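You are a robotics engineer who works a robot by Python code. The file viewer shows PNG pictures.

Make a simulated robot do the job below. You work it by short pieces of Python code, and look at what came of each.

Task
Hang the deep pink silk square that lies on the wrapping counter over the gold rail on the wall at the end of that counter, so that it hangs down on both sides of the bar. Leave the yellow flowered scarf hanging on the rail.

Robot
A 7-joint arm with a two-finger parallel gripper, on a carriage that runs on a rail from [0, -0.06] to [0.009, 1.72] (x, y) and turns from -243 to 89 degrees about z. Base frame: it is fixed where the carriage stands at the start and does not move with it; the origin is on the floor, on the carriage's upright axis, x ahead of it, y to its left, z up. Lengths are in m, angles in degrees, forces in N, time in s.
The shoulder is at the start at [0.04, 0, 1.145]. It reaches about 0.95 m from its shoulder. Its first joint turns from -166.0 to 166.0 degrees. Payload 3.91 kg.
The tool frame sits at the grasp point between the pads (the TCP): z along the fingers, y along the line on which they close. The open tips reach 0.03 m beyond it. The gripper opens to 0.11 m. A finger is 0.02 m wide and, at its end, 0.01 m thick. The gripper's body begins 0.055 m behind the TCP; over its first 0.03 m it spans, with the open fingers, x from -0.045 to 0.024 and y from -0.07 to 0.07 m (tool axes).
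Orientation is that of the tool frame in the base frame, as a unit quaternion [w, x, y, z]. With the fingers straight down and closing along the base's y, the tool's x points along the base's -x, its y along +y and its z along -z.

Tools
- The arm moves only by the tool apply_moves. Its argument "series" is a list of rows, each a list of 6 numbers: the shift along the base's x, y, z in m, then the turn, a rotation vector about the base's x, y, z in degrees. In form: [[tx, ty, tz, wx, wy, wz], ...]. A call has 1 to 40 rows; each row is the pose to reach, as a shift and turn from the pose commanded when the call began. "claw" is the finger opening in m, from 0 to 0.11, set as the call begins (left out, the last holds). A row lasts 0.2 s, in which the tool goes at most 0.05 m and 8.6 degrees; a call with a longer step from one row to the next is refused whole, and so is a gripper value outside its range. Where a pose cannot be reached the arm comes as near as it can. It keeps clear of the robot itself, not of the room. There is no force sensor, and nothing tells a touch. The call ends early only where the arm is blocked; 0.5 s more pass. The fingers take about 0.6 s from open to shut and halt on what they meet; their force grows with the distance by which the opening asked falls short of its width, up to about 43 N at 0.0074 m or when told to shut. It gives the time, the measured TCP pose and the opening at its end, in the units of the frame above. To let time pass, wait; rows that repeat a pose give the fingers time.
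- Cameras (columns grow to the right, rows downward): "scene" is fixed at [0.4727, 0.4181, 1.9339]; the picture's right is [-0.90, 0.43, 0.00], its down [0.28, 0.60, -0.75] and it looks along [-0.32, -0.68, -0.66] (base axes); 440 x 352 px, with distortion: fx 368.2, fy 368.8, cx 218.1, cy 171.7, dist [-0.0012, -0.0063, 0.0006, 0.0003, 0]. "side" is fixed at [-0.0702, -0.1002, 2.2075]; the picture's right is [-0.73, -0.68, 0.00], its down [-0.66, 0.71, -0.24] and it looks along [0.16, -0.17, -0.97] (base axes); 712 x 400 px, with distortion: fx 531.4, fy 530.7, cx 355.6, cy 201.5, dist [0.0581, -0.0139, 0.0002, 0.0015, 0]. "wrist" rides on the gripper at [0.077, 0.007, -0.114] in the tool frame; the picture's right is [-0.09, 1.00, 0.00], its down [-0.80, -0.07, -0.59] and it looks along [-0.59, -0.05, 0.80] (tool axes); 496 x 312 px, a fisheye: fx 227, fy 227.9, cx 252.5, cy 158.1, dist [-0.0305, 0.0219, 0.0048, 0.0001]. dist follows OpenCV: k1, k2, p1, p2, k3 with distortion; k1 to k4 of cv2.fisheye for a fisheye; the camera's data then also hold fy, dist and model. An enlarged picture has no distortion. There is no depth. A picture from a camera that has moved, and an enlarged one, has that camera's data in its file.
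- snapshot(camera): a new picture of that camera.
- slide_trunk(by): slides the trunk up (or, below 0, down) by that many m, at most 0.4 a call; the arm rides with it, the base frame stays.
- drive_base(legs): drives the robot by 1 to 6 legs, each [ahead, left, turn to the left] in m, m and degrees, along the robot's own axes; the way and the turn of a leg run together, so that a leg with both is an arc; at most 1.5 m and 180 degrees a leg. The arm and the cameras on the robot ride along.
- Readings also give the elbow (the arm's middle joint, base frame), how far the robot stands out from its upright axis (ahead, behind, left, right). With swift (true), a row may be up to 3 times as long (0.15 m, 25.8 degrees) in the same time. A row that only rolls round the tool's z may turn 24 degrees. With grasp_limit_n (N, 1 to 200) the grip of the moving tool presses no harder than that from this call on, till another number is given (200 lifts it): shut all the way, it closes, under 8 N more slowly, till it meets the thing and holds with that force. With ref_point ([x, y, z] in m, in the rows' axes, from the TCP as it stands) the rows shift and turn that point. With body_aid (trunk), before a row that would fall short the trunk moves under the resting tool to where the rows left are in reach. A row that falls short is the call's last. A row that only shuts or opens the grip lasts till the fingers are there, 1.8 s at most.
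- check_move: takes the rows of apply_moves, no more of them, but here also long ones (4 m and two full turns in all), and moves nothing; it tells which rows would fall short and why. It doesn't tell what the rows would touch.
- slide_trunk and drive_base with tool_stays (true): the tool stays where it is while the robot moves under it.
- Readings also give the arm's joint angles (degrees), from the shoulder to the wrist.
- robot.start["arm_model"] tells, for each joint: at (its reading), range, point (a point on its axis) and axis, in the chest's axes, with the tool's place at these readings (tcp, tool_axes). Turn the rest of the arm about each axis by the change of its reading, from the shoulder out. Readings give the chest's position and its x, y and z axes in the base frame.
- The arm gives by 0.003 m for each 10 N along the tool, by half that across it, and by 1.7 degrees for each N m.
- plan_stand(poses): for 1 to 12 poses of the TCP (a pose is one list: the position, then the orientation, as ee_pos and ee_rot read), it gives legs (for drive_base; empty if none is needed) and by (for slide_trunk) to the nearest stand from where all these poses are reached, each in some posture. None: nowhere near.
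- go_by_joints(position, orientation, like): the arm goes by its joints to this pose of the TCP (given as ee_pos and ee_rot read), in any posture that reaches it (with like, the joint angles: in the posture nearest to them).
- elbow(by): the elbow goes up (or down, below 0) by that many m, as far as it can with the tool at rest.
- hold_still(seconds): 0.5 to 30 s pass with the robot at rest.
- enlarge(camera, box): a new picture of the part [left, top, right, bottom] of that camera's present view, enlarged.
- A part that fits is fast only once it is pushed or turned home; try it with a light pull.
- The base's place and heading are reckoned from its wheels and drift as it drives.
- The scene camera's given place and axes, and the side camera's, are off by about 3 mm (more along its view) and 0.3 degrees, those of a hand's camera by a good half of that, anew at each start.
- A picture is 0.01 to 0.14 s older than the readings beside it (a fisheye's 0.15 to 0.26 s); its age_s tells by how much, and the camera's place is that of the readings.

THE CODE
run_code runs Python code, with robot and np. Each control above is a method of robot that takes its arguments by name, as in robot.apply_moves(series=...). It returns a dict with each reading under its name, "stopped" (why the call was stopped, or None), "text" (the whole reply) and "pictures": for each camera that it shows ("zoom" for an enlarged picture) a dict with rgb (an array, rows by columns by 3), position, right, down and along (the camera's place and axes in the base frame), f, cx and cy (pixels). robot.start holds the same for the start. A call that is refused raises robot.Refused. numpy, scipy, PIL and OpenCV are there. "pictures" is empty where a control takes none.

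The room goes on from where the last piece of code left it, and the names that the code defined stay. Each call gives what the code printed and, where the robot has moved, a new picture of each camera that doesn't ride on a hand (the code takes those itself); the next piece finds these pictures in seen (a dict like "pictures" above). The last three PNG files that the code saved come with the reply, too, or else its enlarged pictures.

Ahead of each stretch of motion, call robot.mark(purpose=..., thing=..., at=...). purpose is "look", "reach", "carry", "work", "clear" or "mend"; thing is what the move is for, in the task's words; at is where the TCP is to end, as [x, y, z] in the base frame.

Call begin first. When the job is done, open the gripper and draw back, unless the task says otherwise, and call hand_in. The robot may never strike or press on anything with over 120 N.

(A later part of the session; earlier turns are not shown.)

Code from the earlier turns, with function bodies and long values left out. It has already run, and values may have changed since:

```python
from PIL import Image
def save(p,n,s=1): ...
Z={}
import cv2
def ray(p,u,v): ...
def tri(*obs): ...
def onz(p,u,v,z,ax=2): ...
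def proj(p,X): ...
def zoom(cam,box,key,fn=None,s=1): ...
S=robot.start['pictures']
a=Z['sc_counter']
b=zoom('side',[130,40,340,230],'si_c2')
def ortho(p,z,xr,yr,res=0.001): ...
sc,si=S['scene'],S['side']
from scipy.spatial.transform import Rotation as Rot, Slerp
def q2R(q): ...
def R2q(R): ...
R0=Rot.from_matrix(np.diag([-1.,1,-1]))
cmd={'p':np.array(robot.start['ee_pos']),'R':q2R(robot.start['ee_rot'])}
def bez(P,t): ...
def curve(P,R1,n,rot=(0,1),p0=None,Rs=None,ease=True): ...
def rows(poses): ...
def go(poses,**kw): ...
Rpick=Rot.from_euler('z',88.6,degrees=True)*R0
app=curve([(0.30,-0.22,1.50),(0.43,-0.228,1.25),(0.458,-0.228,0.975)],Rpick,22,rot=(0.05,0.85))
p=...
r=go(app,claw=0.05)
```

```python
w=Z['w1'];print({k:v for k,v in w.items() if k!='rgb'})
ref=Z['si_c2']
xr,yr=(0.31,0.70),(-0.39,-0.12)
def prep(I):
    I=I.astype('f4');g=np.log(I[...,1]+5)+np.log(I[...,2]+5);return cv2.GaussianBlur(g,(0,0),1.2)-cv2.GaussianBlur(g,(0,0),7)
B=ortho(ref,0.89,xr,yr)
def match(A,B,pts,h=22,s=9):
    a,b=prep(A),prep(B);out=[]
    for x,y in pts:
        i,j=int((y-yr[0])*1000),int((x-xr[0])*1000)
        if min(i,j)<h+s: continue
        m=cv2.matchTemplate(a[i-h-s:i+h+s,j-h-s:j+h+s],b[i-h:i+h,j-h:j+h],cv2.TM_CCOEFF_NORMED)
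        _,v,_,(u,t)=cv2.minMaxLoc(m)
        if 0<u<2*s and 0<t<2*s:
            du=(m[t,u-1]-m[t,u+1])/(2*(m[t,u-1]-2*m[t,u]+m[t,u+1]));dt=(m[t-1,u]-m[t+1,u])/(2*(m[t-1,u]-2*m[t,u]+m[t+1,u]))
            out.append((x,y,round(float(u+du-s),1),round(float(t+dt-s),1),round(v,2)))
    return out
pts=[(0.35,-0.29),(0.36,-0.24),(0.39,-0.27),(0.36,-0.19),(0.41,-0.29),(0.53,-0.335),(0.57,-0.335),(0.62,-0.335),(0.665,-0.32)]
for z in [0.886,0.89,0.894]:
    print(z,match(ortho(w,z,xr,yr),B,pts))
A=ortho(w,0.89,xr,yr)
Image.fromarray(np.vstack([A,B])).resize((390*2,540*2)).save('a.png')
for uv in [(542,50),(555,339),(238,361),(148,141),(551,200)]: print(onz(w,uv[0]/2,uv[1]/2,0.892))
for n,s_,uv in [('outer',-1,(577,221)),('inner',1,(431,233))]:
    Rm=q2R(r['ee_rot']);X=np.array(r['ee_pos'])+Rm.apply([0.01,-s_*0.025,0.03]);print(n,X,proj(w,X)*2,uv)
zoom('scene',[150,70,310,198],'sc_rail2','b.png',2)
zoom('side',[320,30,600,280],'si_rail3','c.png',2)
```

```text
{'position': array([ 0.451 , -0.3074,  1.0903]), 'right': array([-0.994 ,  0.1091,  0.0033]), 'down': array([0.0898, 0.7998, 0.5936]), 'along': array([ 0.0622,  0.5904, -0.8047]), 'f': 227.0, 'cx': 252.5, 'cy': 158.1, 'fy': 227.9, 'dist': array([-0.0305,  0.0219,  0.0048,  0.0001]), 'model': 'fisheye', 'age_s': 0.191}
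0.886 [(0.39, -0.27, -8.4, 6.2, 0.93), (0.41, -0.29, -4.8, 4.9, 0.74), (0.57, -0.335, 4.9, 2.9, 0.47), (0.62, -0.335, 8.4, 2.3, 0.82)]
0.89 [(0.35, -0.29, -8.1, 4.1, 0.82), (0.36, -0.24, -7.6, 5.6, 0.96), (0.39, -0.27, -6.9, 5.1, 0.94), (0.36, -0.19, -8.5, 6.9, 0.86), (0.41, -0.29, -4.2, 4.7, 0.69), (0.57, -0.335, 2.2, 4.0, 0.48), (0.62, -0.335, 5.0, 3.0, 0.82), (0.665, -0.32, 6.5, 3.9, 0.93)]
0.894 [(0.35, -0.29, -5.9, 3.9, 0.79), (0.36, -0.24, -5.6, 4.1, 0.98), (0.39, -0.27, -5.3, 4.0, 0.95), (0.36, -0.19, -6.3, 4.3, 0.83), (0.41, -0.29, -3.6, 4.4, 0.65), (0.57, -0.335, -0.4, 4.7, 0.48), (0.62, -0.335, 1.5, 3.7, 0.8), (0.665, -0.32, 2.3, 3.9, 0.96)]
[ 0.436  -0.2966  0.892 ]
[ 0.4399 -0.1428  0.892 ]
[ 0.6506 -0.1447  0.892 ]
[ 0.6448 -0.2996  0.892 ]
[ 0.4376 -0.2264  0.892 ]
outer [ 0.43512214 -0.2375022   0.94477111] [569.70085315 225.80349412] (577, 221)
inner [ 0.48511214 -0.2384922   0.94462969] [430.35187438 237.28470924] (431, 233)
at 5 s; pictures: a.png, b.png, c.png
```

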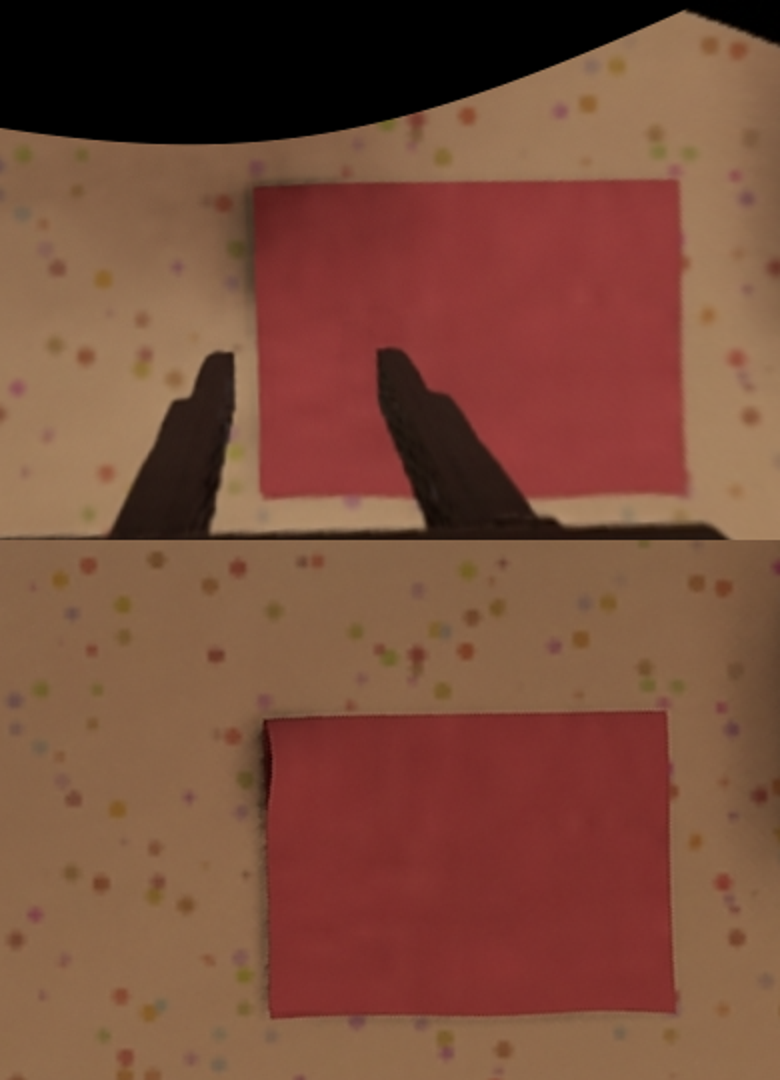

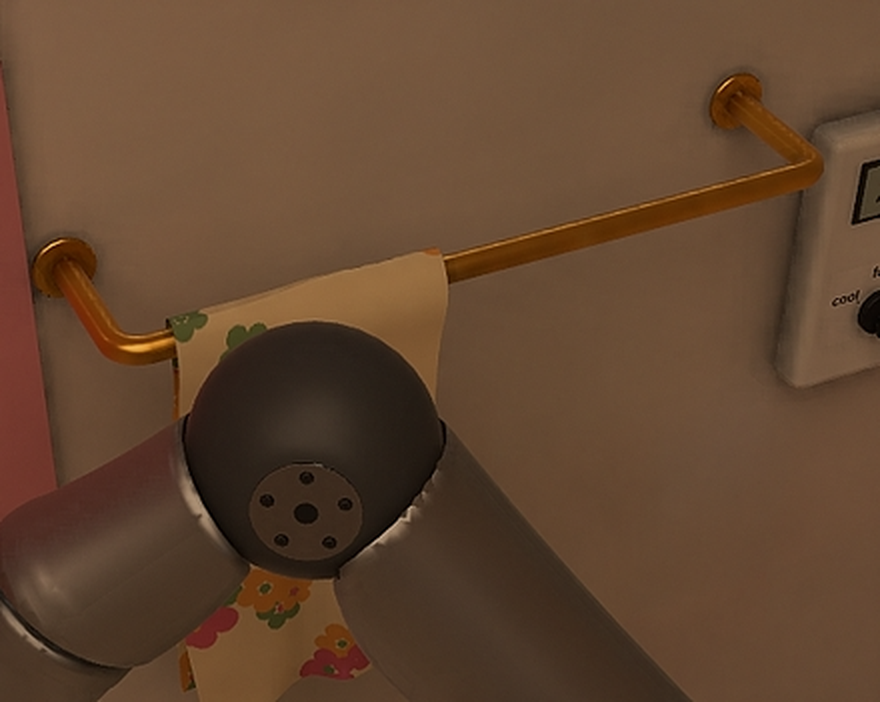

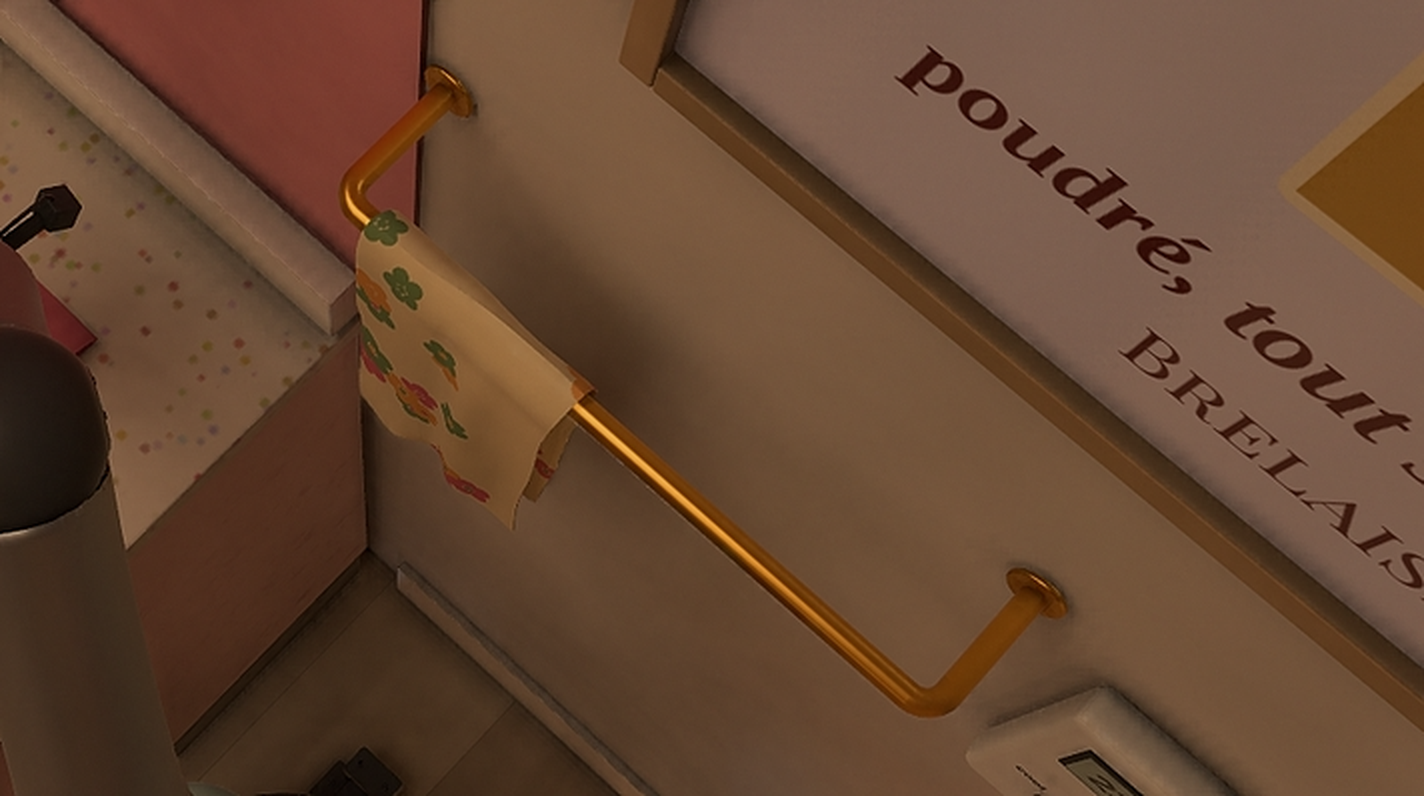

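```python
def mark_img(p,Xs,fn,s=2):
    im=cv2.resize(p['rgb'],None,fx=s,fy=s,interpolation=cv2.INTER_CUBIC).copy()
    im=(255*(im/255.)**0.65).astype('u1')
    for X in Xs:
        u,v=(proj(p,X)+0.5)*s-0.5
        cv2.circle(im,(int(round(u)),int(round(v))),2,(0,255,0),-1)
    Image.fromarray(im).save(fn)
def tips(pos,q,g):
    Rm=q2R(q);return [np.array(pos)+Rm.apply([x,s*y,0.03]) for s in(1,-1) for x in(0.01,-0.01) for y in(g/2,g/2+0.01)]
T1=tips(r['ee_pos'],r['ee_rot'],0.05)
p=zoom('wrist',[190,85,330,173],'w1z');mark_img(p,T1,'a.png',2)
print({k:v for k,v in p.items() if k!='rgb'})
p=zoom('scene',[95,262,155,310],'sc1z');mark_img(p,T1,'b.png',2)
mark_img(Z['sc_frame'],tips(robot.start['ee_pos'],robot.start['ee_rot'],0.11),'c.png',2)
```

```text
{'position': array([ 0.451 , -0.3074,  1.0903]), 'right': array([-0.994 ,  0.1091,  0.0033]), 'down': array([0.0898, 0.7998, 0.5936]), 'along': array([ 0.0622,  0.5904, -0.8047]), 'f': 745.2, 'cx': 219.1, 'cy': 352.2, 'age_s': 0.191}
at 5 s; pictures: a.png, b.png, c.png
```

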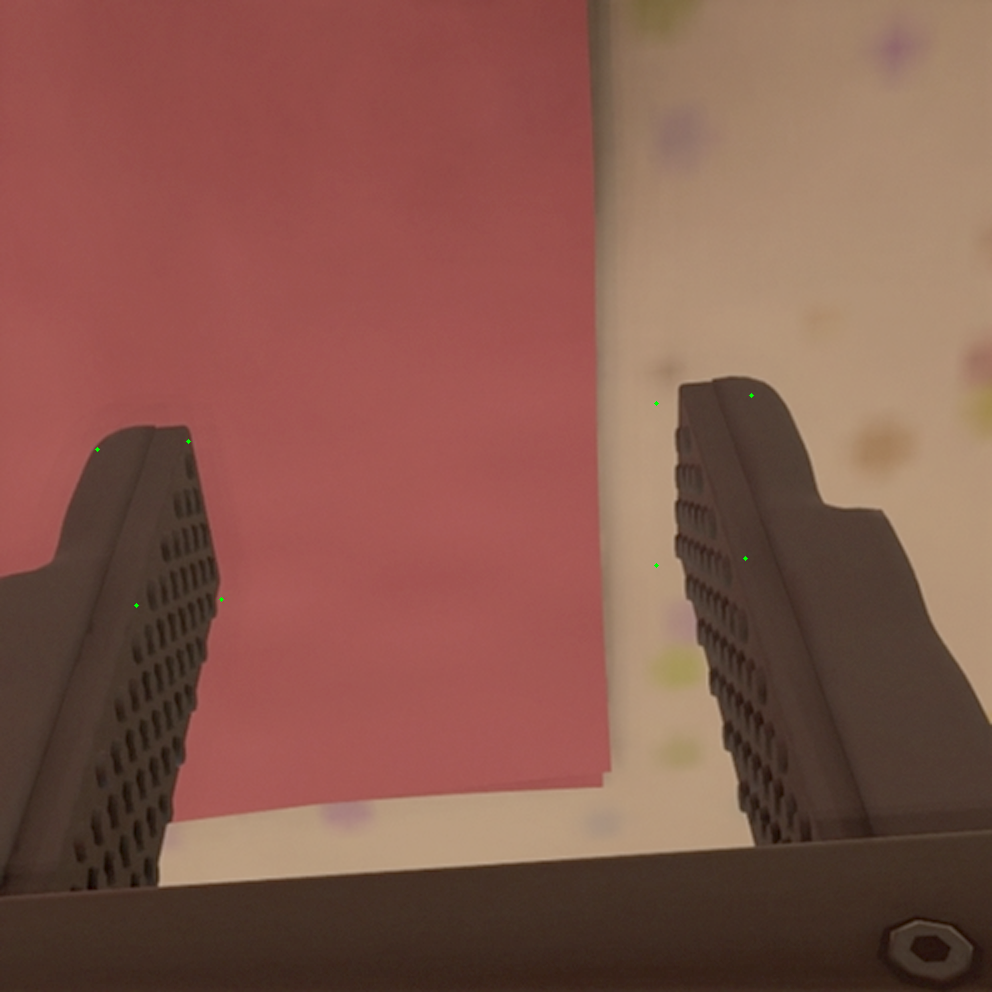

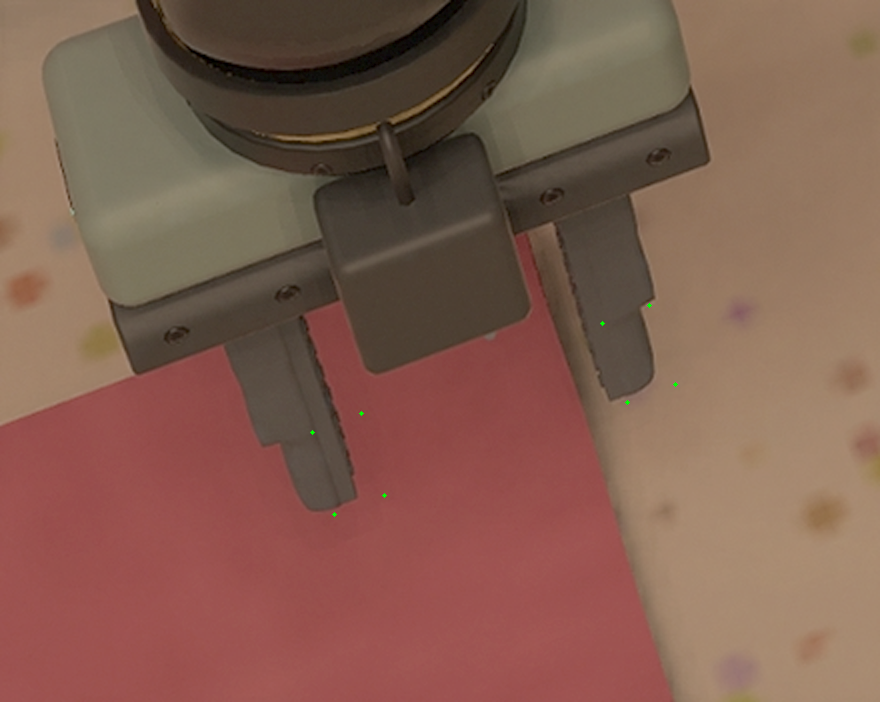

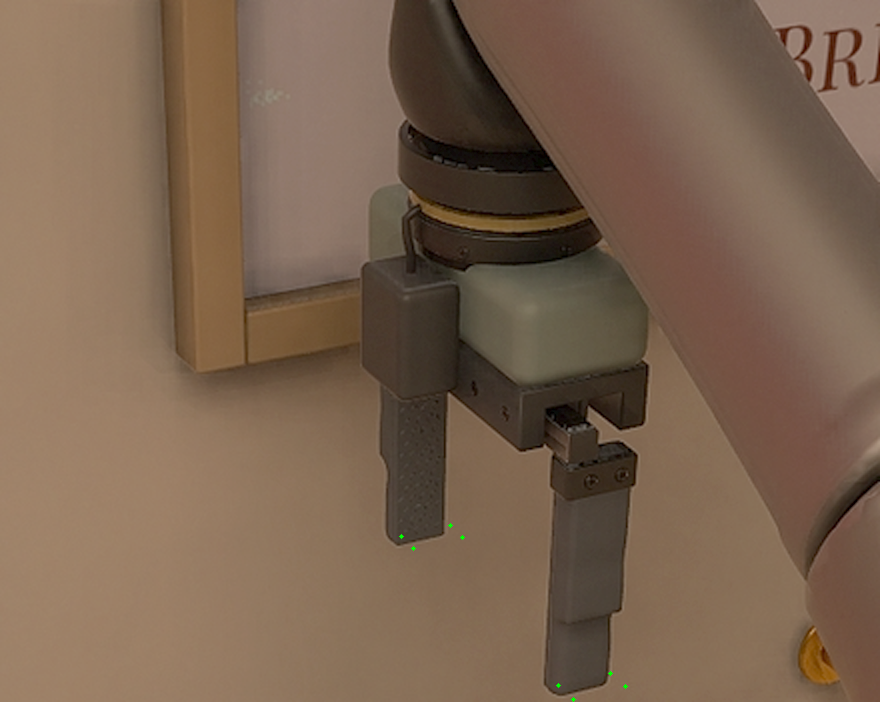

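```python
from scipy.optimize import least_squares
# observations: (camera group, picture, u, v)
h=lambda u,v,s=2:((u+.5)/s-.5,(v+.5)/s-.5)
OB={}
OB['c_far_fold']=[('sc',Z['sc_sq'],62,160),('si',Z['si_sq'],333,45),('w',Z['w1'],*h(148,141))]
OB['c_near_fold']=[('sc',Z['sc_sq'],310,68),('si',Z['si_sq'],518,224),('w',Z['w1'],*h(542,50))]
OB['c_near_open']=[('sc',Z['sc_sq'],356,224),('si',Z['si_sq'],366,364),('w',Z['w1z'],*h(602,786))]
OB['c_far_open']=[('sc',Z['sc_sq'],86,334),('si',Z['si_sq'],179,180),('w',Z['w1'],*h(238,361))]
OB['mountL']=[('sc',Z['sc_rail2'],*h(64,268)),('si',Z['si_rail3'],*h(449,91)),('w0',Z['w0'],*h(370,361))]
OB['mountR']=[('sc',Z['sc_rail2'],*h(735,101)),('si',Z['si_rail3'],*h(1038,593))]
OB['scarf_end']=[('sc',Z['sc_rail2'],*h(446,268)),('si',Z['si_rail3'],*h(584,404)),('w0',Z['w0'],*h(432,155))]
OB['scarf_corner']=[('sc',Z['sc_rail'],*h(428,576)),('si',Z['si_rail3'],*h(514,530)),('w0',Z['w0'],*h(481,102))]
OB['frame']=[('sc',Z['sc_frame'],*h(196,372)),('si',Z['si_rail3'],*h(620,62))]
OB['cornerR']=[('sc',Z['sc_rail2'],*h(810,170)),('si',Z['si_rail2'],*h(870,630))]
# dots on counter
w=Z['w1'];A=ortho(w,0.898,xr,yr);Asc=ortho(Z['sc_counter'],0.89,xr,yr)
pts=[(0.35,-0.29),(0.36,-0.24),(0.39,-0.27),(0.36,-0.19),(0.62,-0.335),(0.665,-0.32),(0.665,-0.2)]
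mw={m[:2]:m for m in match(A,B,pts)};ms={m[:2]:m for m in match(Asc,B,pts)};print(mw,ms)
for k in mw:
    if mw[k][4]<0.7: continue
    o=[('si',ref,*proj(ref,[k[0],k[1],0.89])),('w',w,*proj(w,[k[0]+mw[k][2]/1e3,k[1]+mw[k][3]/1e3,0.898]))]
    if k in ms and ms[k][4]>0.7:o.append(('sc',Z['sc_counter'],*proj(Z['sc_counter'],[k[0]+ms[k][2]/1e3,k[1]+ms[k][3]/1e3,0.89])))
    OB['dot%s'%(k,)]=o
R1=q2R(r['ee_rot']);P1=np.array(r['ee_pos']);Rs=q2R(robot.start['ee_rot']);Ps=np.array(robot.start['ee_pos'])
KN=[(P1+R1.apply([0.01,0.0262,0.03]),'w',Z['w1z'],*h(680,385)),(P1+R1.apply([0.01,-0.0262,0.03]),'w',Z['w1z'],*h(188,427)),
    (P1+R1.apply([-0.01,0.0262,0.03]),'sc',Z['sc1z'],*h(611,401)),(P1+R1.apply([-0.01,-0.0262,0.03]),'sc',Z['sc1z'],*h(356,497)),
    (Ps+Rs.apply([0.01,-0.0562,0.03]),'sc',Z['sc_frame'],*h(444,535)),(Ps+Rs.apply([-0.01,-0.0562,0.03]),'sc',Z['sc_frame'],*h(400,545))]
names=list(OB);ci={'sc':0,'si':1,'w':2,'w0':2}
def corr(p,c):
    M=np.array([p['right'],p['down'],p['along']]).T
    M2=M@Rot.from_rotvec(c[3:]).as_matrix();q=dict(p);q['position']=p['position']+M@c[:3];q['right'],q['down'],q['along']=M2.T;return q
def res(x):
    C=x[:18].reshape(3,6);X=x[19:].reshape(-1,3);o=[]
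    o+=list(C[0]/[.003,.003,.005,.005,.005,.005])+list(C[1]/[.003,.003,.005,.005,.005,.005])+list(C[2]/[.0017,.0017,.003,.003,.003,.003])
    def rr(P,g,p,u,v,s):
        a,d=ray(corr(p,C[ci[g]]),u,v);e=P-a;return list((e-d*(e@d))/s)
    for n,P in zip(names,X):
        for g,p,u,v in OB[n]: o+=rr(P,g,p,u,v,0.002 if g=='w0' else 0.0008 if n[:2] in('do','c_') else 0.0015)
        if n.startswith('dot'): o.append((P[2]-x[18])/0.0005)
    for P,g,p,u,v in KN:o+=rr(P,g,p,u,v,0.001)
    return np.array(o)
x0=np.r_[np.zeros(18),0.895,np.concatenate([tri(*[o[1:] for o in OB[n]])[0] for n in names])]
s=least_squares(res,x0,loss='soft_l1');CC=s.x[:18].reshape(3,6)
cov=np.linalg.inv(s.jac.T@s.jac)
print(CC.round(4),'counter',s.x[18],cov[18,18]**.5,s.cost)
for n,P in zip(names,s.x[19:].reshape(-1,3)):print(n,P.round(4))
```

```text
{(0.35, -0.29): (0.35, -0.29, -3.7, 3.6, 0.74), (0.36, -0.24): (0.36, -0.24, -3.6, 2.7, 0.98), (0.39, -0.27): (0.39, -0.27, -3.8, 2.8, 0.95), (0.36, -0.19): (0.36, -0.19, -4.3, 1.7, 0.77), (0.62, -0.335): (0.62, -0.335, -1.8, 4.3, 0.77), (0.665, -0.32): (0.665, -0.32, -1.8, 3.9, 0.97), (0.665, -0.2): (0.665, -0.2, -2.5, 4.4, 0.97)} {(0.35, -0.29): (0.35, -0.29, 1.5, -2.8, 0.96), (0.36, -0.24): (0.36, -0.24, 1.3, -2.4, 0.98), (0.39, -0.27): (0.39, -0.27, 1.4, -2.3, 0.98), (0.36, -0.19): (0.36, -0.19, 1.0, -2.3, 0.95), (0.62, -0.335): (0.62, -0.335, 2.7, -1.3, 0.99), (0.665, -0.32): (0.665, -0.32, 2.5, -0.9, 0.96), (0.665, -0.2): (0.665, -0.2, 1.9, -0.3, 0.99)}
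[[ 0.0025 -0.      0.0006 -0.0001  0.0018  0.0007]
 [ 0.0012  0.0005 -0.0012 -0.0011 -0.0028 -0.0015]
 [-0.0009  0.0009  0.0026  0.0011  0.0005  0.0021]] counter 0.8980175557013431 0.001167910587159774 14.88981538121174
c_far_fold [ 0.6382 -0.2991  0.8983]
c_near_fold [ 0.4377 -0.295   0.8993]
c_near_open [ 0.442  -0.1469  0.8987]
c_far_open [ 0.6428 -0.1505  0.8986]
mountL [ 0.228  -0.472   1.3359]
mountR [-0.1929 -0.4688  1.3378]
scarf_end [ 0.0491 -0.3827  1.34  ]
scarf_corner [ 0.0608 -0.3671  1.078 ]
frame [ 0.1172 -0.4512  1.5295]
cornerR [-0.1878 -0.3842  1.3373]
dot(0.35, -0.29) [ 0.3481 -0.2851  0.8981]
dot(0.36, -0.24) [ 0.358  -0.2357  0.898 ]
dot(0.39, -0.27) [ 0.3877 -0.2654  0.898 ]
dot(0.36, -0.19) [ 0.3577 -0.1863  0.8979]
dot(0.62, -0.335) [ 0.617  -0.3291  0.8981]
dot(0.665, -0.32) [ 0.6616 -0.3143  0.898 ]
dot(0.665, -0.2) [ 0.6613 -0.1949  0.898 ]
at 5 s; pictures: none, as the robot has not moved
```

```python
robot.mark(purpose='reach',thing='deep pink silk square',at=[0.461,-0.223,0.927])
dn=[(np.array(p),Rpick) for p in [(0.4585,-0.225,0.957),(0.459,-0.223,0.941),(0.459,-0.223,0.932),(0.459,-0.223,0.9265)]]
r=go(dn)
p=zoom('wrist',[190,75,330,163],'w2z');mark_img(p,[],'a.png',2)
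p=zoom('scene',[95,272,155,320],'sc2z');mark_img(p,[],'b.png',2)
```

```text
t: 6.1
ee_pos: [0.4601, -0.2218, 0.9314]
ee_rot: [0.002, -0.7, 0.714, -0.002]
finger_gap: 0.0498
joint angles: [39.4, 37.8, 14.1, 112.3, -16.4, 31.6, -102.9]
elbow: [0.2462, -0.1595, 1.4233]
joints allow a turn about the tool's z of: [340.0, -110.0]
trunk travel left (down, up): [-0.59, 0.0]
robot x, y, heading: [-0.0022, -0.0002, -0.1]
stands out: [0.516, 0.209, 1.931, 0.326]
chest position: [-0.0009, 0.0006, 1.1445]
chest axes: [[1.0, 0.0, 0.0006], [0.0, 1.0, -0.0002], [-0.0006, 0.0002, 1.0]]
stopped None err [0.0011 0.0012 0.0049] [-0.   -0.32  0.27]
at 6 s; pictures: scene, side, a.png, b.png
```

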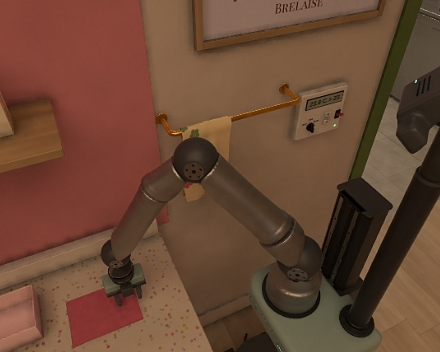

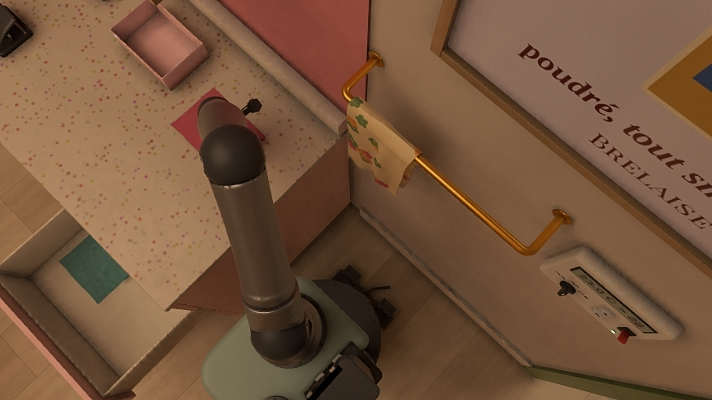

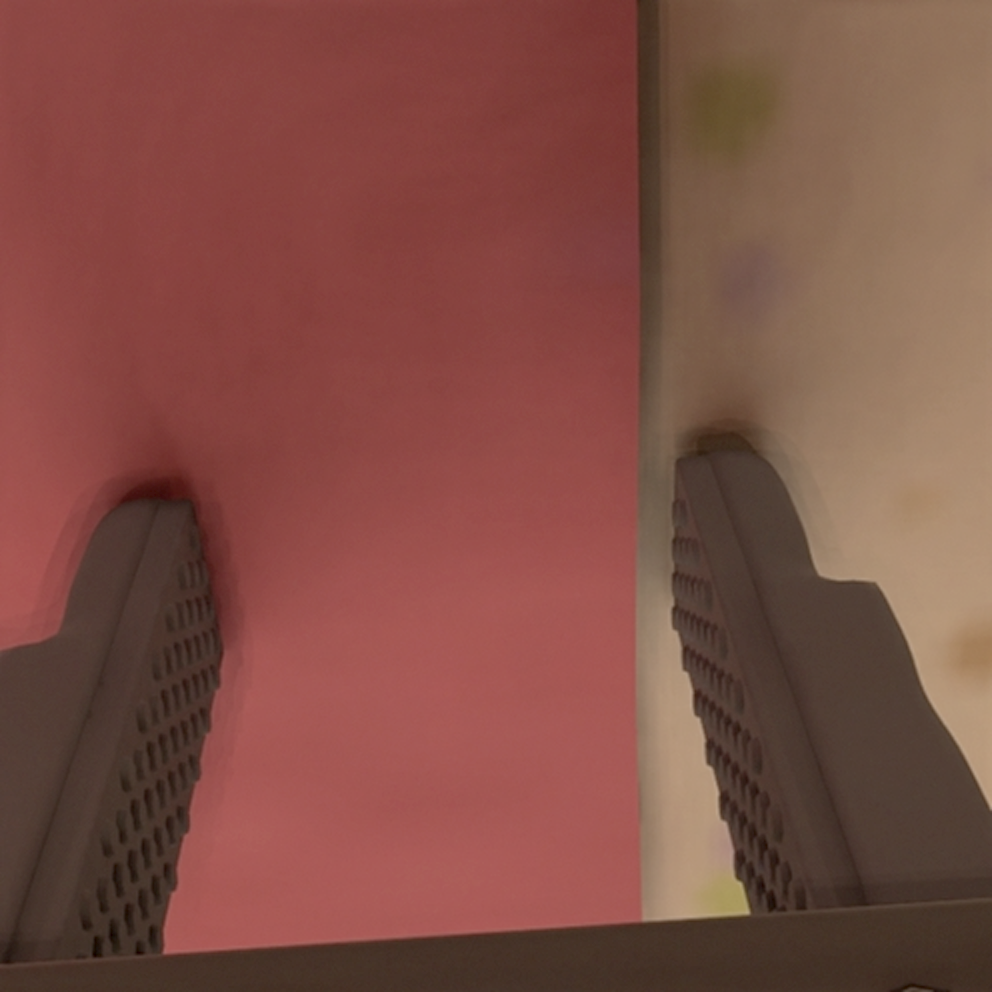

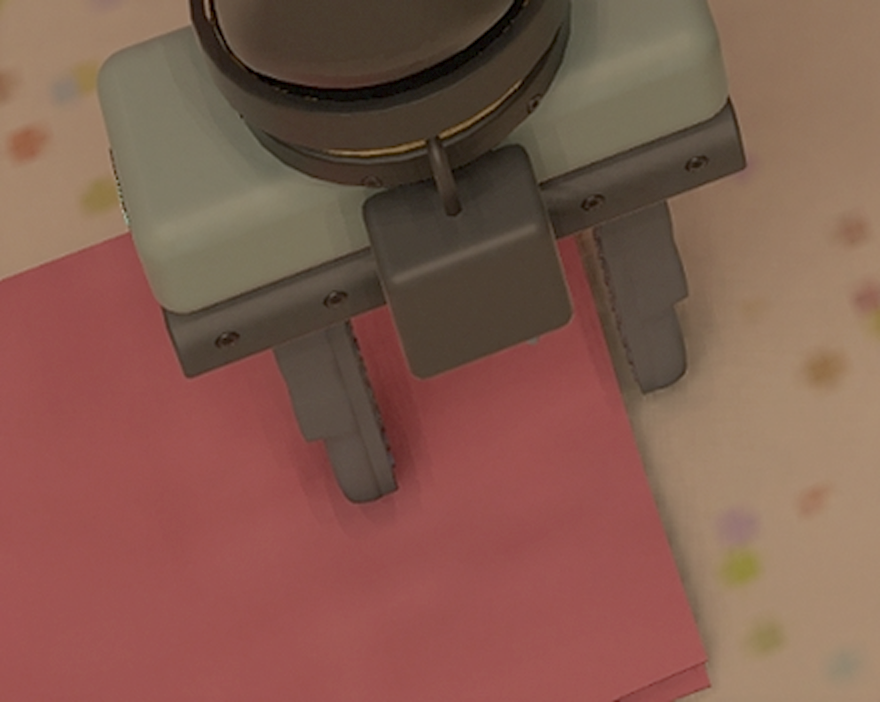

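```python
robot.mark(purpose='reach',thing='deep pink silk square',at=[0.459,-0.223,0.93])
Rp2=Rot.from_euler('y',-1.8,degrees=True)*Rpick
Pp=np.array([0.4585,-0.223,0.9275])
r=go([(Pp,Rp2)])
r=go([(Pp,Rp2)],claw=0.0)
p=zoom('wrist',[170,55,350,168],'w3z');mark_img(p,[],'a.png',2)
p=zoom('scene',[62,262,162,342],'sc3z');mark_img(p,[],'b.png',2)
```

```text
t: 6.6
ee_pos: [0.4603, -0.2219, 0.931]
ee_rot: [0.01, -0.7, 0.714, -0.01]
finger_gap: 0.0499
joint angles: [40.0, 37.3, 14.5, 113.4, -16.3, 29.6, -103.2]
elbow: [0.2442, -0.1604, 1.4236]
joints allow a turn about the tool's z of: [340.0, -110.0]
trunk travel left (down, up): [-0.59, 0.0]
robot x, y, heading: [-0.0022, -0.0002, -0.1]
stands out: [0.514, 0.209, 1.931, 0.325]
chest position: [-0.0007, 0.0004, 1.1442]
chest axes: [[1.0, 0.0, 0.0004], [0.0, 1.0, -0.0001], [-0.0004, 0.0001, 1.0]]
stopped None err [0.0018 0.0011 0.0035] [-0.02  0.18  0.27]
t: 7.6
ee_pos: [0.4606, -0.224, 0.9328]
ee_rot: [0.011, -0.7, 0.714, -0.013]
finger_gap: 0.0023
joint angles: [40.1, 37.3, 14.5, 113.4, -16.4, 29.5, -103.3]
elbow: [0.245, -0.1578, 1.4212]
joints allow a turn about the tool's z of: [340.0, -110.0]
trunk travel left (down, up): [-0.59, 0.0]
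robot x, y, heading: [-0.0022, -0.0002, -0.1]
stands out: [0.515, 0.209, 1.931, 0.326]
chest position: [-0.0006, 0.0005, 1.1443]
chest axes: [[1.0, 0.0, 0.0003], [0.0, 1.0, -0.0002], [-0.0003, 0.0002, 1.0]]
stopped None err [ 0.0021 -0.001   0.0053] [-0.19 -0.14  0.26]
at 8 s; pictures: scene, side, a.png, b.png
```

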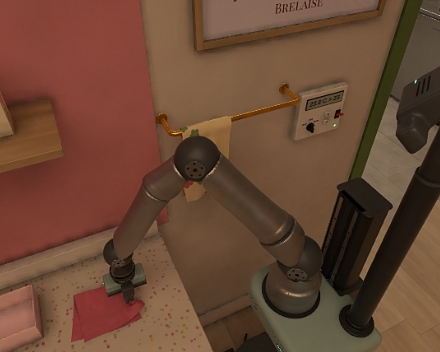

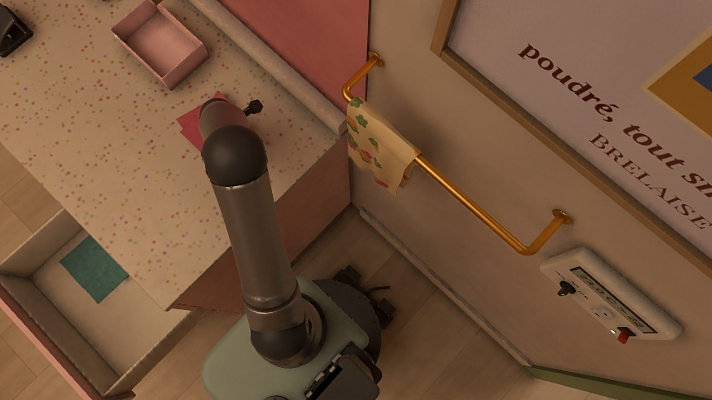

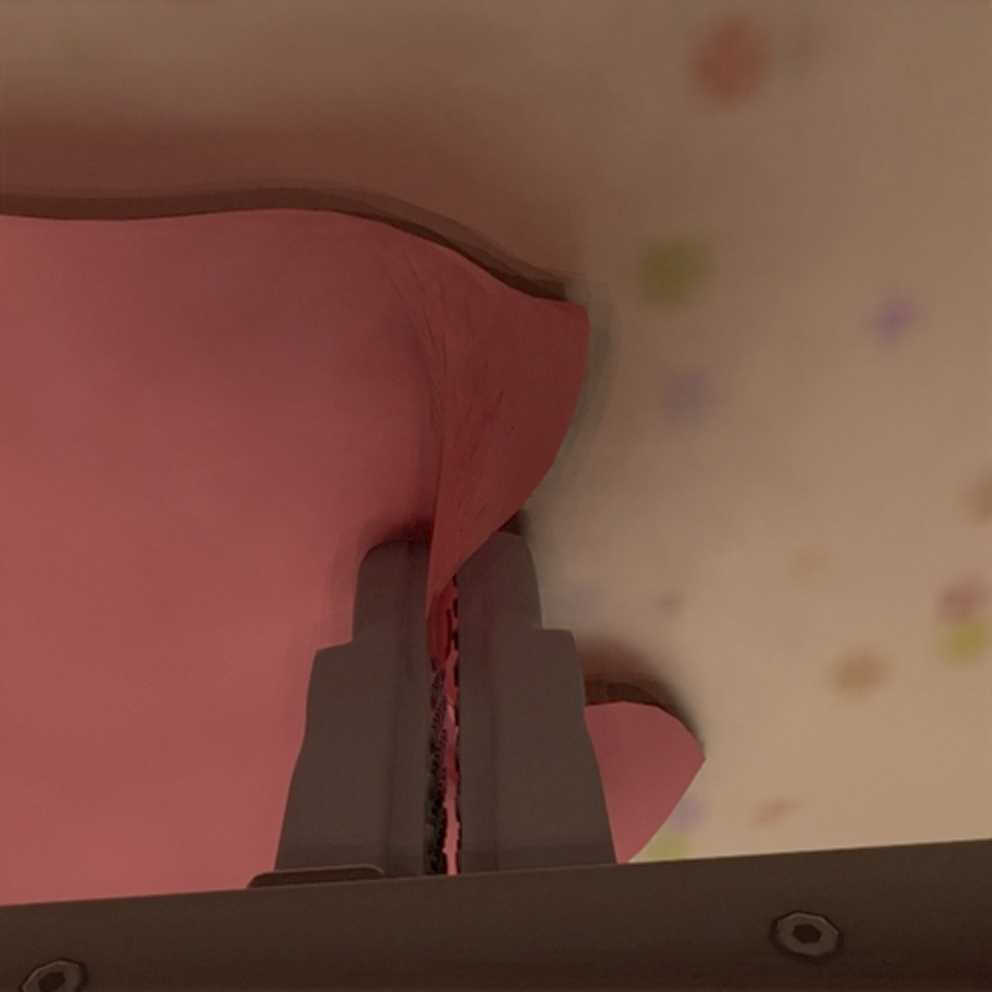

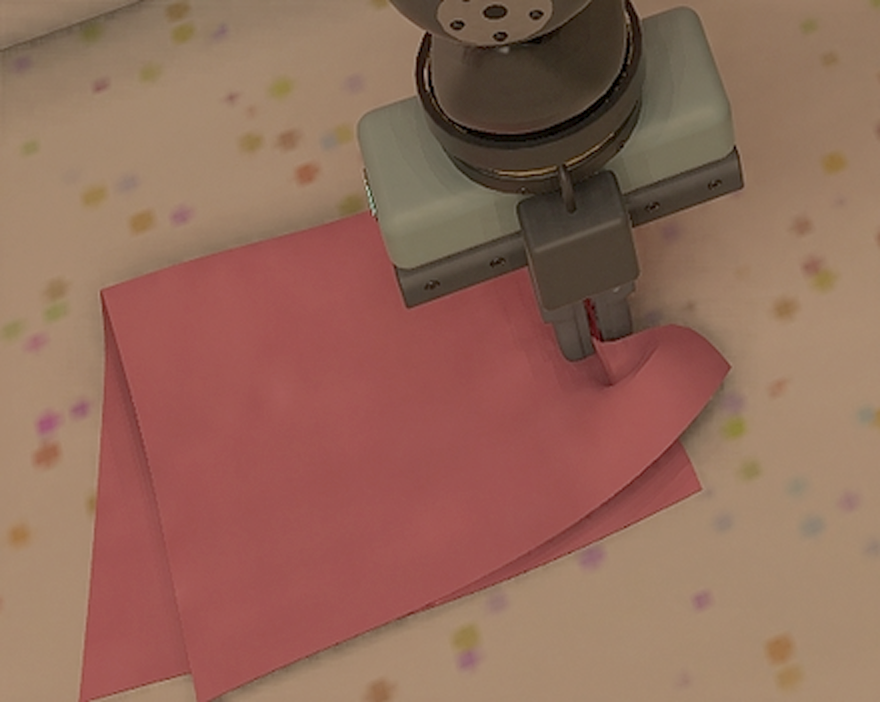

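```python
robot.mark(purpose='carry',thing='deep pink silk square',at=[0.39,-0.235,1.28])
lift=curve([(0.475,-0.223,1.05),(0.45,-0.228,1.17),(0.39,-0.235,1.28)],Rot.from_euler('z',35,degrees=True)*R0,16,rot=(0.35,1.0))
print(robot.check_move(series=rows(lift))['text'])
r=go(lift)
p=robot.snapshot(camera='wrist')['pictures']['wrist'];Z['w4']=p;mark_img(p,[],'a.png',2)
p=zoom('scene',[40,160,240,320],'sc4z');mark_img(p,[],'b.png',2)
p=zoom('side',[170,50,370,200],'si4z');mark_img(p,[],'c.png',1.5)
```

```text
every row is in reach
t: 11.7
ee_pos: [0.3909, -0.2343, 1.281]
ee_rot: [0.0, -0.301, 0.953, 0.0]
finger_gap: 0.0018
joint angles: [44.7, 3.7, 11.5, 98.0, -0.8, 78.3, -68.2]
elbow: [0.0884, -0.0397, 1.522]
joints allow a turn about the tool's z of: [240.0, -100.0]
trunk travel left (down, up): [-0.59, 0.0]
robot x, y, heading: [-0.0022, -0.0002, -0.1]
stands out: [0.444, 0.209, 1.931, 0.296]
chest position: [-0.0004, 0.0002, 1.1443]
chest axes: [[1.0, 0.0, 0.0001], [0.0, 1.0, 0.0], [-0.0001, 0.0, 1.0]]
stopped None err [0.0009 0.0007 0.001 ] [-0.   -0.    0.06]
at 13 s; pictures: scene, side, a.png, b.png, c.png
```

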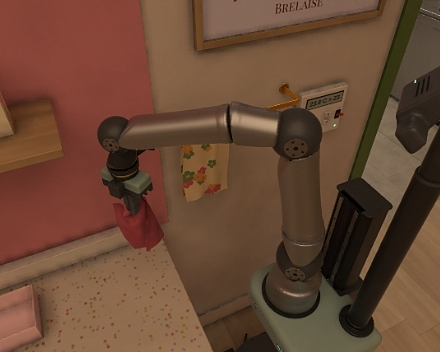

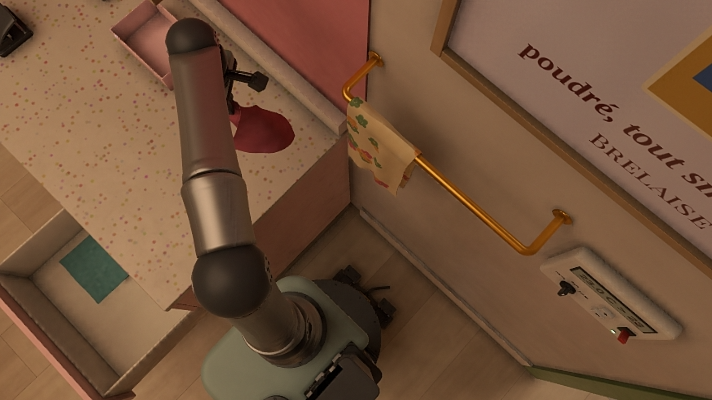

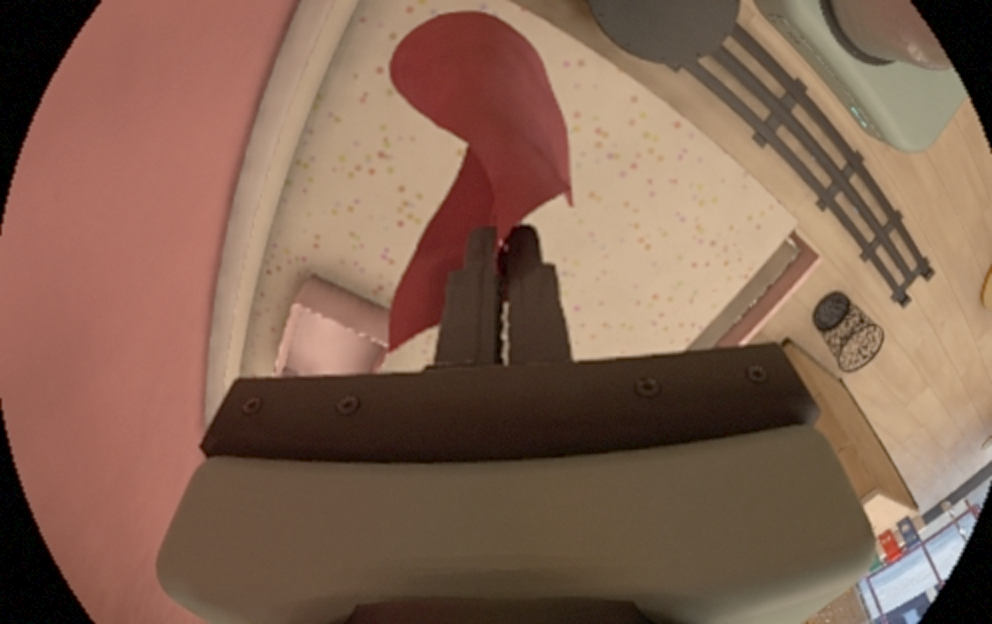

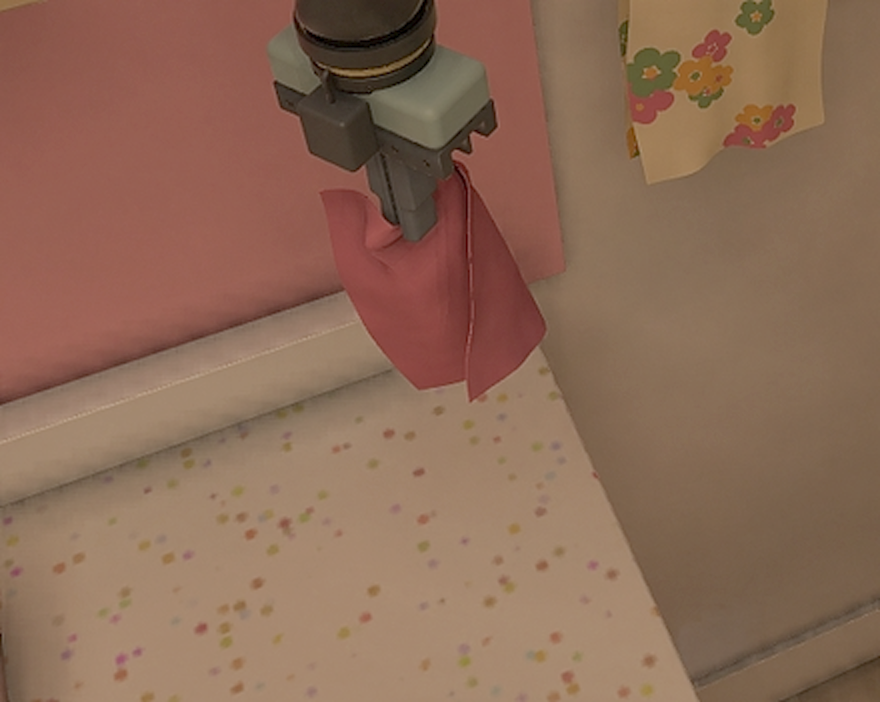

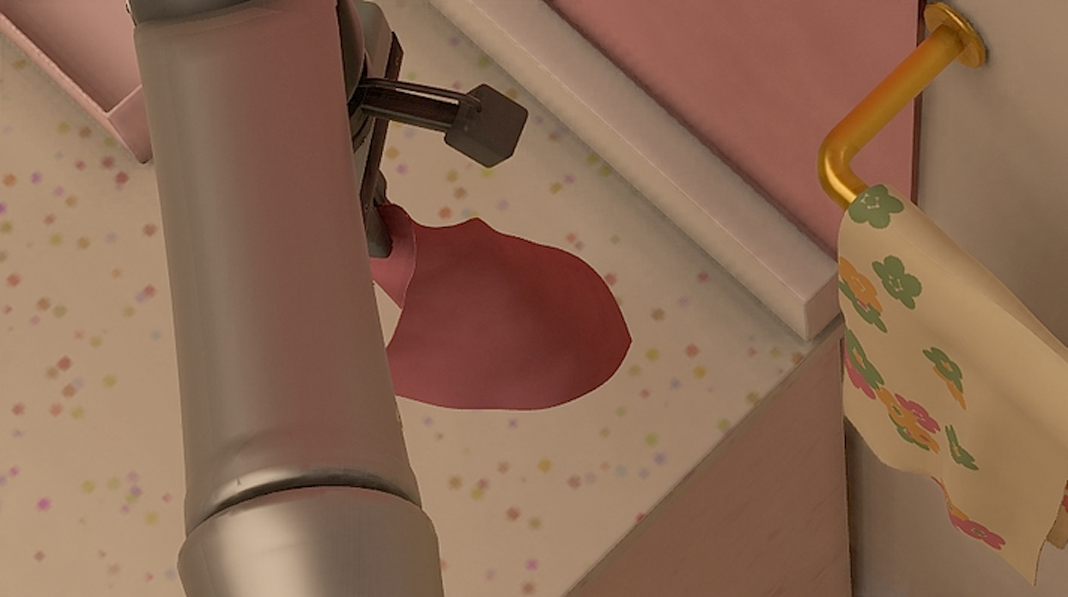

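```python
p=zoom('scene',[95,185,180,260],'sc4zz');mark_img(p,[],'a.png',2.4)
p=zoom('wrist',[150,0,340,190],'w4z');mark_img(p,[],'b.png',2)
p=zoom('side',[215,90,305,165],'si4zz');mark_img(p,[],'c.png',1.8)
```

```text
at 13 s; pictures: a.png, b.png, c.png
```

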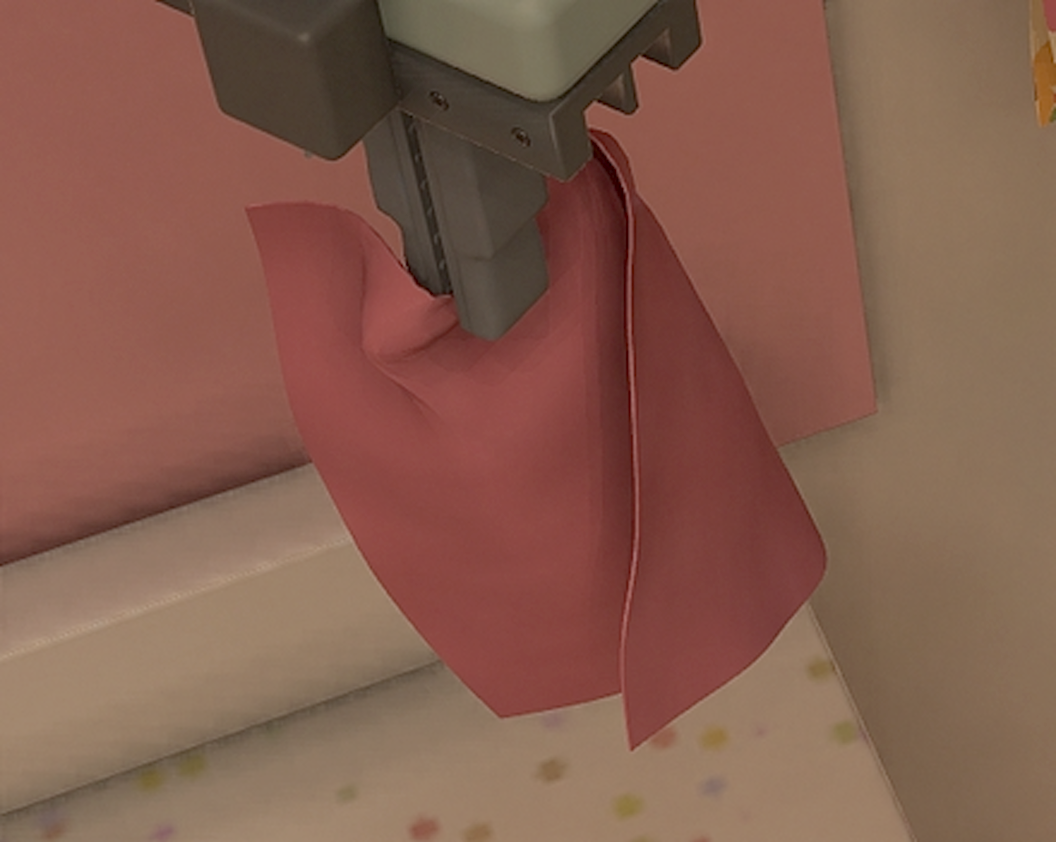

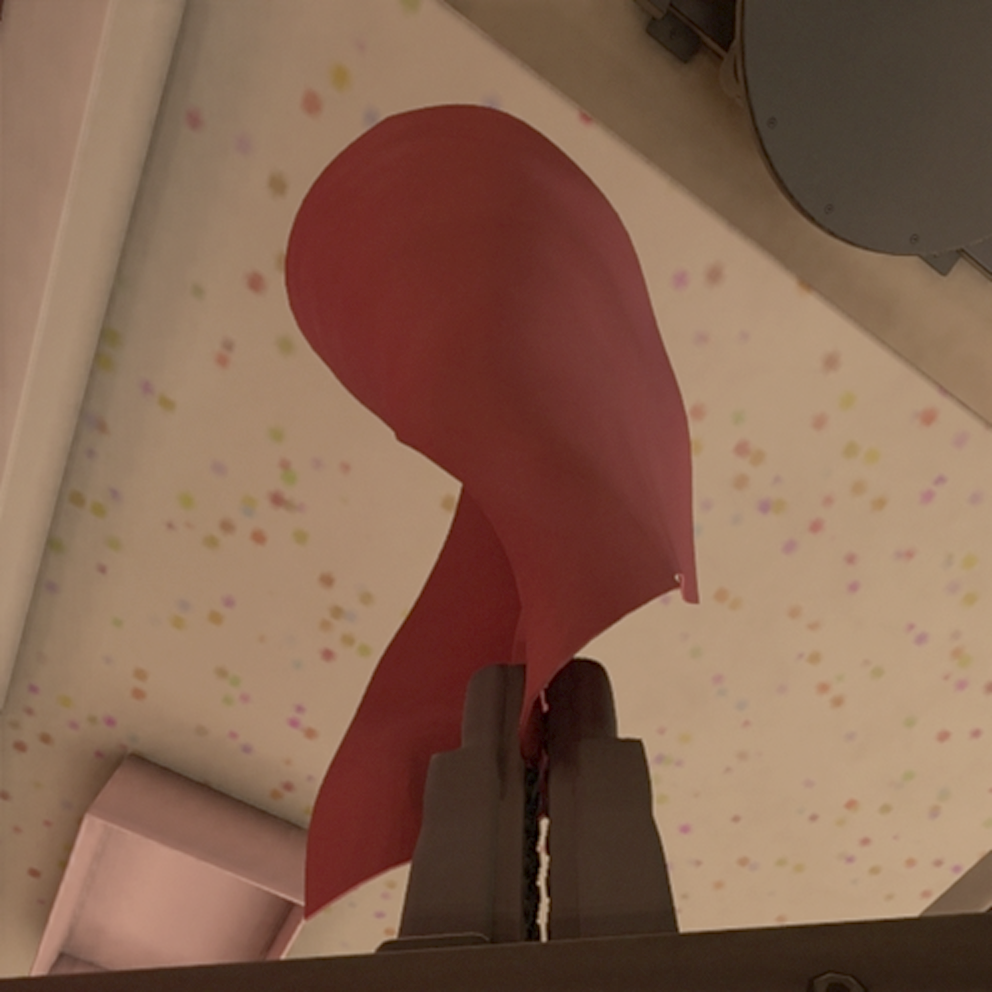

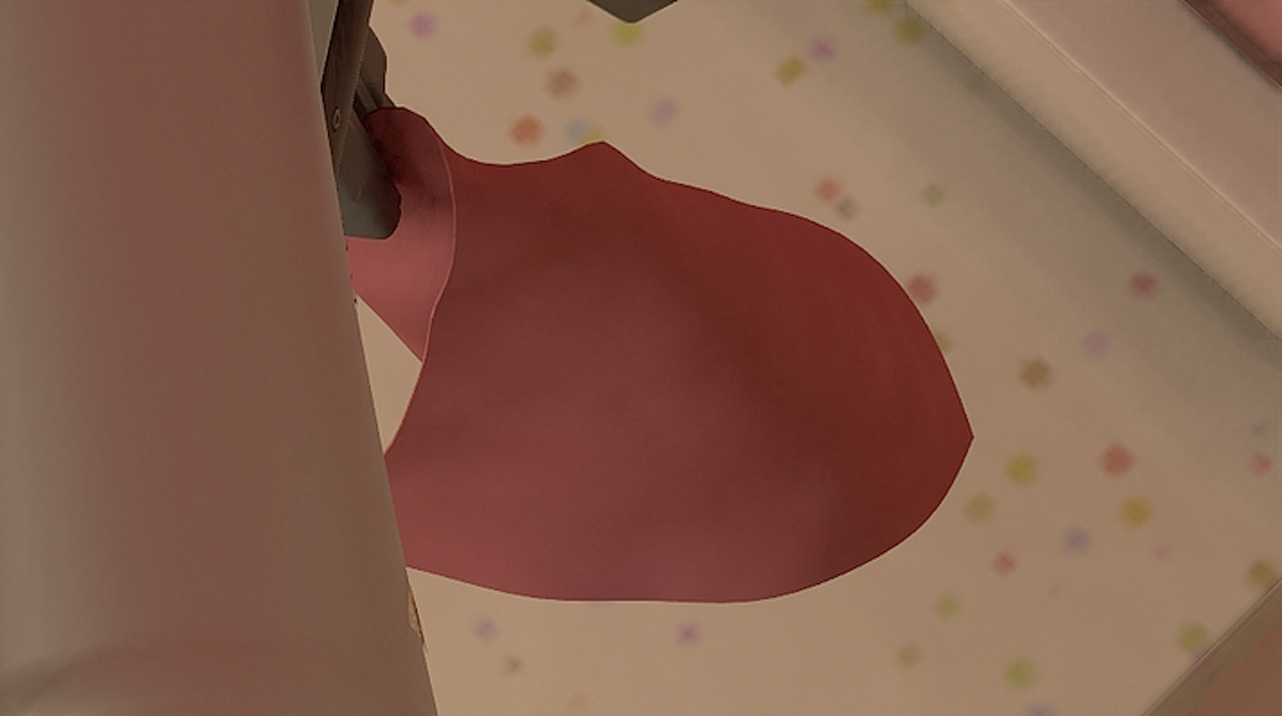

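```python
def cp(p,g): return corr(p,CC[ci[g]])
sc4,w4,si4=cp(Z['sc4zz'],'sc'),cp(Z['w4z'],'w'),cp(Z['si4zz'],'si')
scp={'A':(247,208),'C':(502,716),'B':(632,750),'bulge':(827,560),'top':(600,130),'k':(635,195)}
wp={'a':(305,919),'b':(698,602),'c':(398,438),'loop':(450,104),'b2':(680,575)}
sip={'p1':(603,142),'p2':(973,437),'p3':(400,108),'p4':(450,165)}
for n,a in scp.items():
    for m,b in wp.items():
        X,e=tri((sc4,*h(*a,2.4)),(w4,*h(*b)))
        if e[0]<0.005: print(n,m,X,e,'side px',(proj(si4,X)*1.8).round())
    for m,b in sip.items():
        X,e=tri((sc4,*h(*a,2.4)),(si4,*h(*b,1.8)))
        if e[0]<0.005: print(n,m,X,e,'wrist px',(proj(w4,X)*2).round())
for n,a in wp.items():
    for m,b in sip.items():
        X,e=tri((w4,*h(*a)),(si4,*h(*b,1.8)))
        if e[0]<0.005: print(n,m,X,e,'scene px',(proj(sc4,X)*2.4).round())
# visual hull from the three silhouettes
def redmask(p,kind):
    I=cv2.GaussianBlur(p['rgb'],(0,0),0.8).astype('f4');return I
for k,uvs in [('sc4zz',[(200,220),(300,230),(60,100),(380,100)]),('w4z',[(220,120),(100,200),(190,380)]),('si4zz',[(350,220),(600,300),(100,200)])]:
    print(k,[Z[k]['rgb'][v,u].tolist() for u,v in uvs])
```

```text
A a [ 0.4347 -0.2575  1.2771] [0.0007, 0.0007] side px [254. -80.]
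C c [ 0.4096 -0.2791  1.0552] [0.0048, 0.0048] side px [620. 342.]
B b [ 0.3878 -0.1849  1.1427] [0.0004, 0.0004] side px [313. 548.]
B b2 [ 0.3864 -0.1915  1.1339] [0.0001, 0.0001] side px [348. 545.]
B p2 [ 0.3678 -0.3406  0.9411] [0.0023, 0.0023] wrist px [347. 189.]
top b [ 0.3561 -0.2364  1.2858] [0.0034, 0.0034] side px [441. 225.]
top b2 [ 0.3553 -0.2395  1.2827] [0.0036, 0.0036] side px [459. 224.]
top p1 [ 0.3564 -0.2736  1.2543] [0.004, 0.004] wrist px [436. 412.]
top p4 [ 0.3614 -0.2443  1.2834] [0.0041, 0.0041] wrist px [601. 618.]
k b [ 0.356  -0.2303  1.271 ] [0.0004, 0.0004] side px [435. 276.]
k b2 [ 0.3551 -0.2337  1.2674] [0.0002, 0.0002] side px [455. 275.]
b p4 [ 0.3491 -0.2433  1.3115] [0.0028, 0.0028] scene px [621.  16.]
c p1 [ 0.3644 -0.2774  1.2453] [0.0004, 0.0004] scene px [550. 150.]
b2 p4 [ 0.3496 -0.2445  1.3079] [0.004, 0.004] scene px [619.  25.]
sc4zz [[102, 37, 33], [84, 32, 28], [111, 53, 43], [104, 74, 51]]
w4z [[66, 17, 11], [130, 96, 69], [64, 14, 11]]
si4zz [[75, 26, 23], [98, 71, 61], [81, 45, 35]]
at 13 s; pictures: none, as the robot has not moved
```

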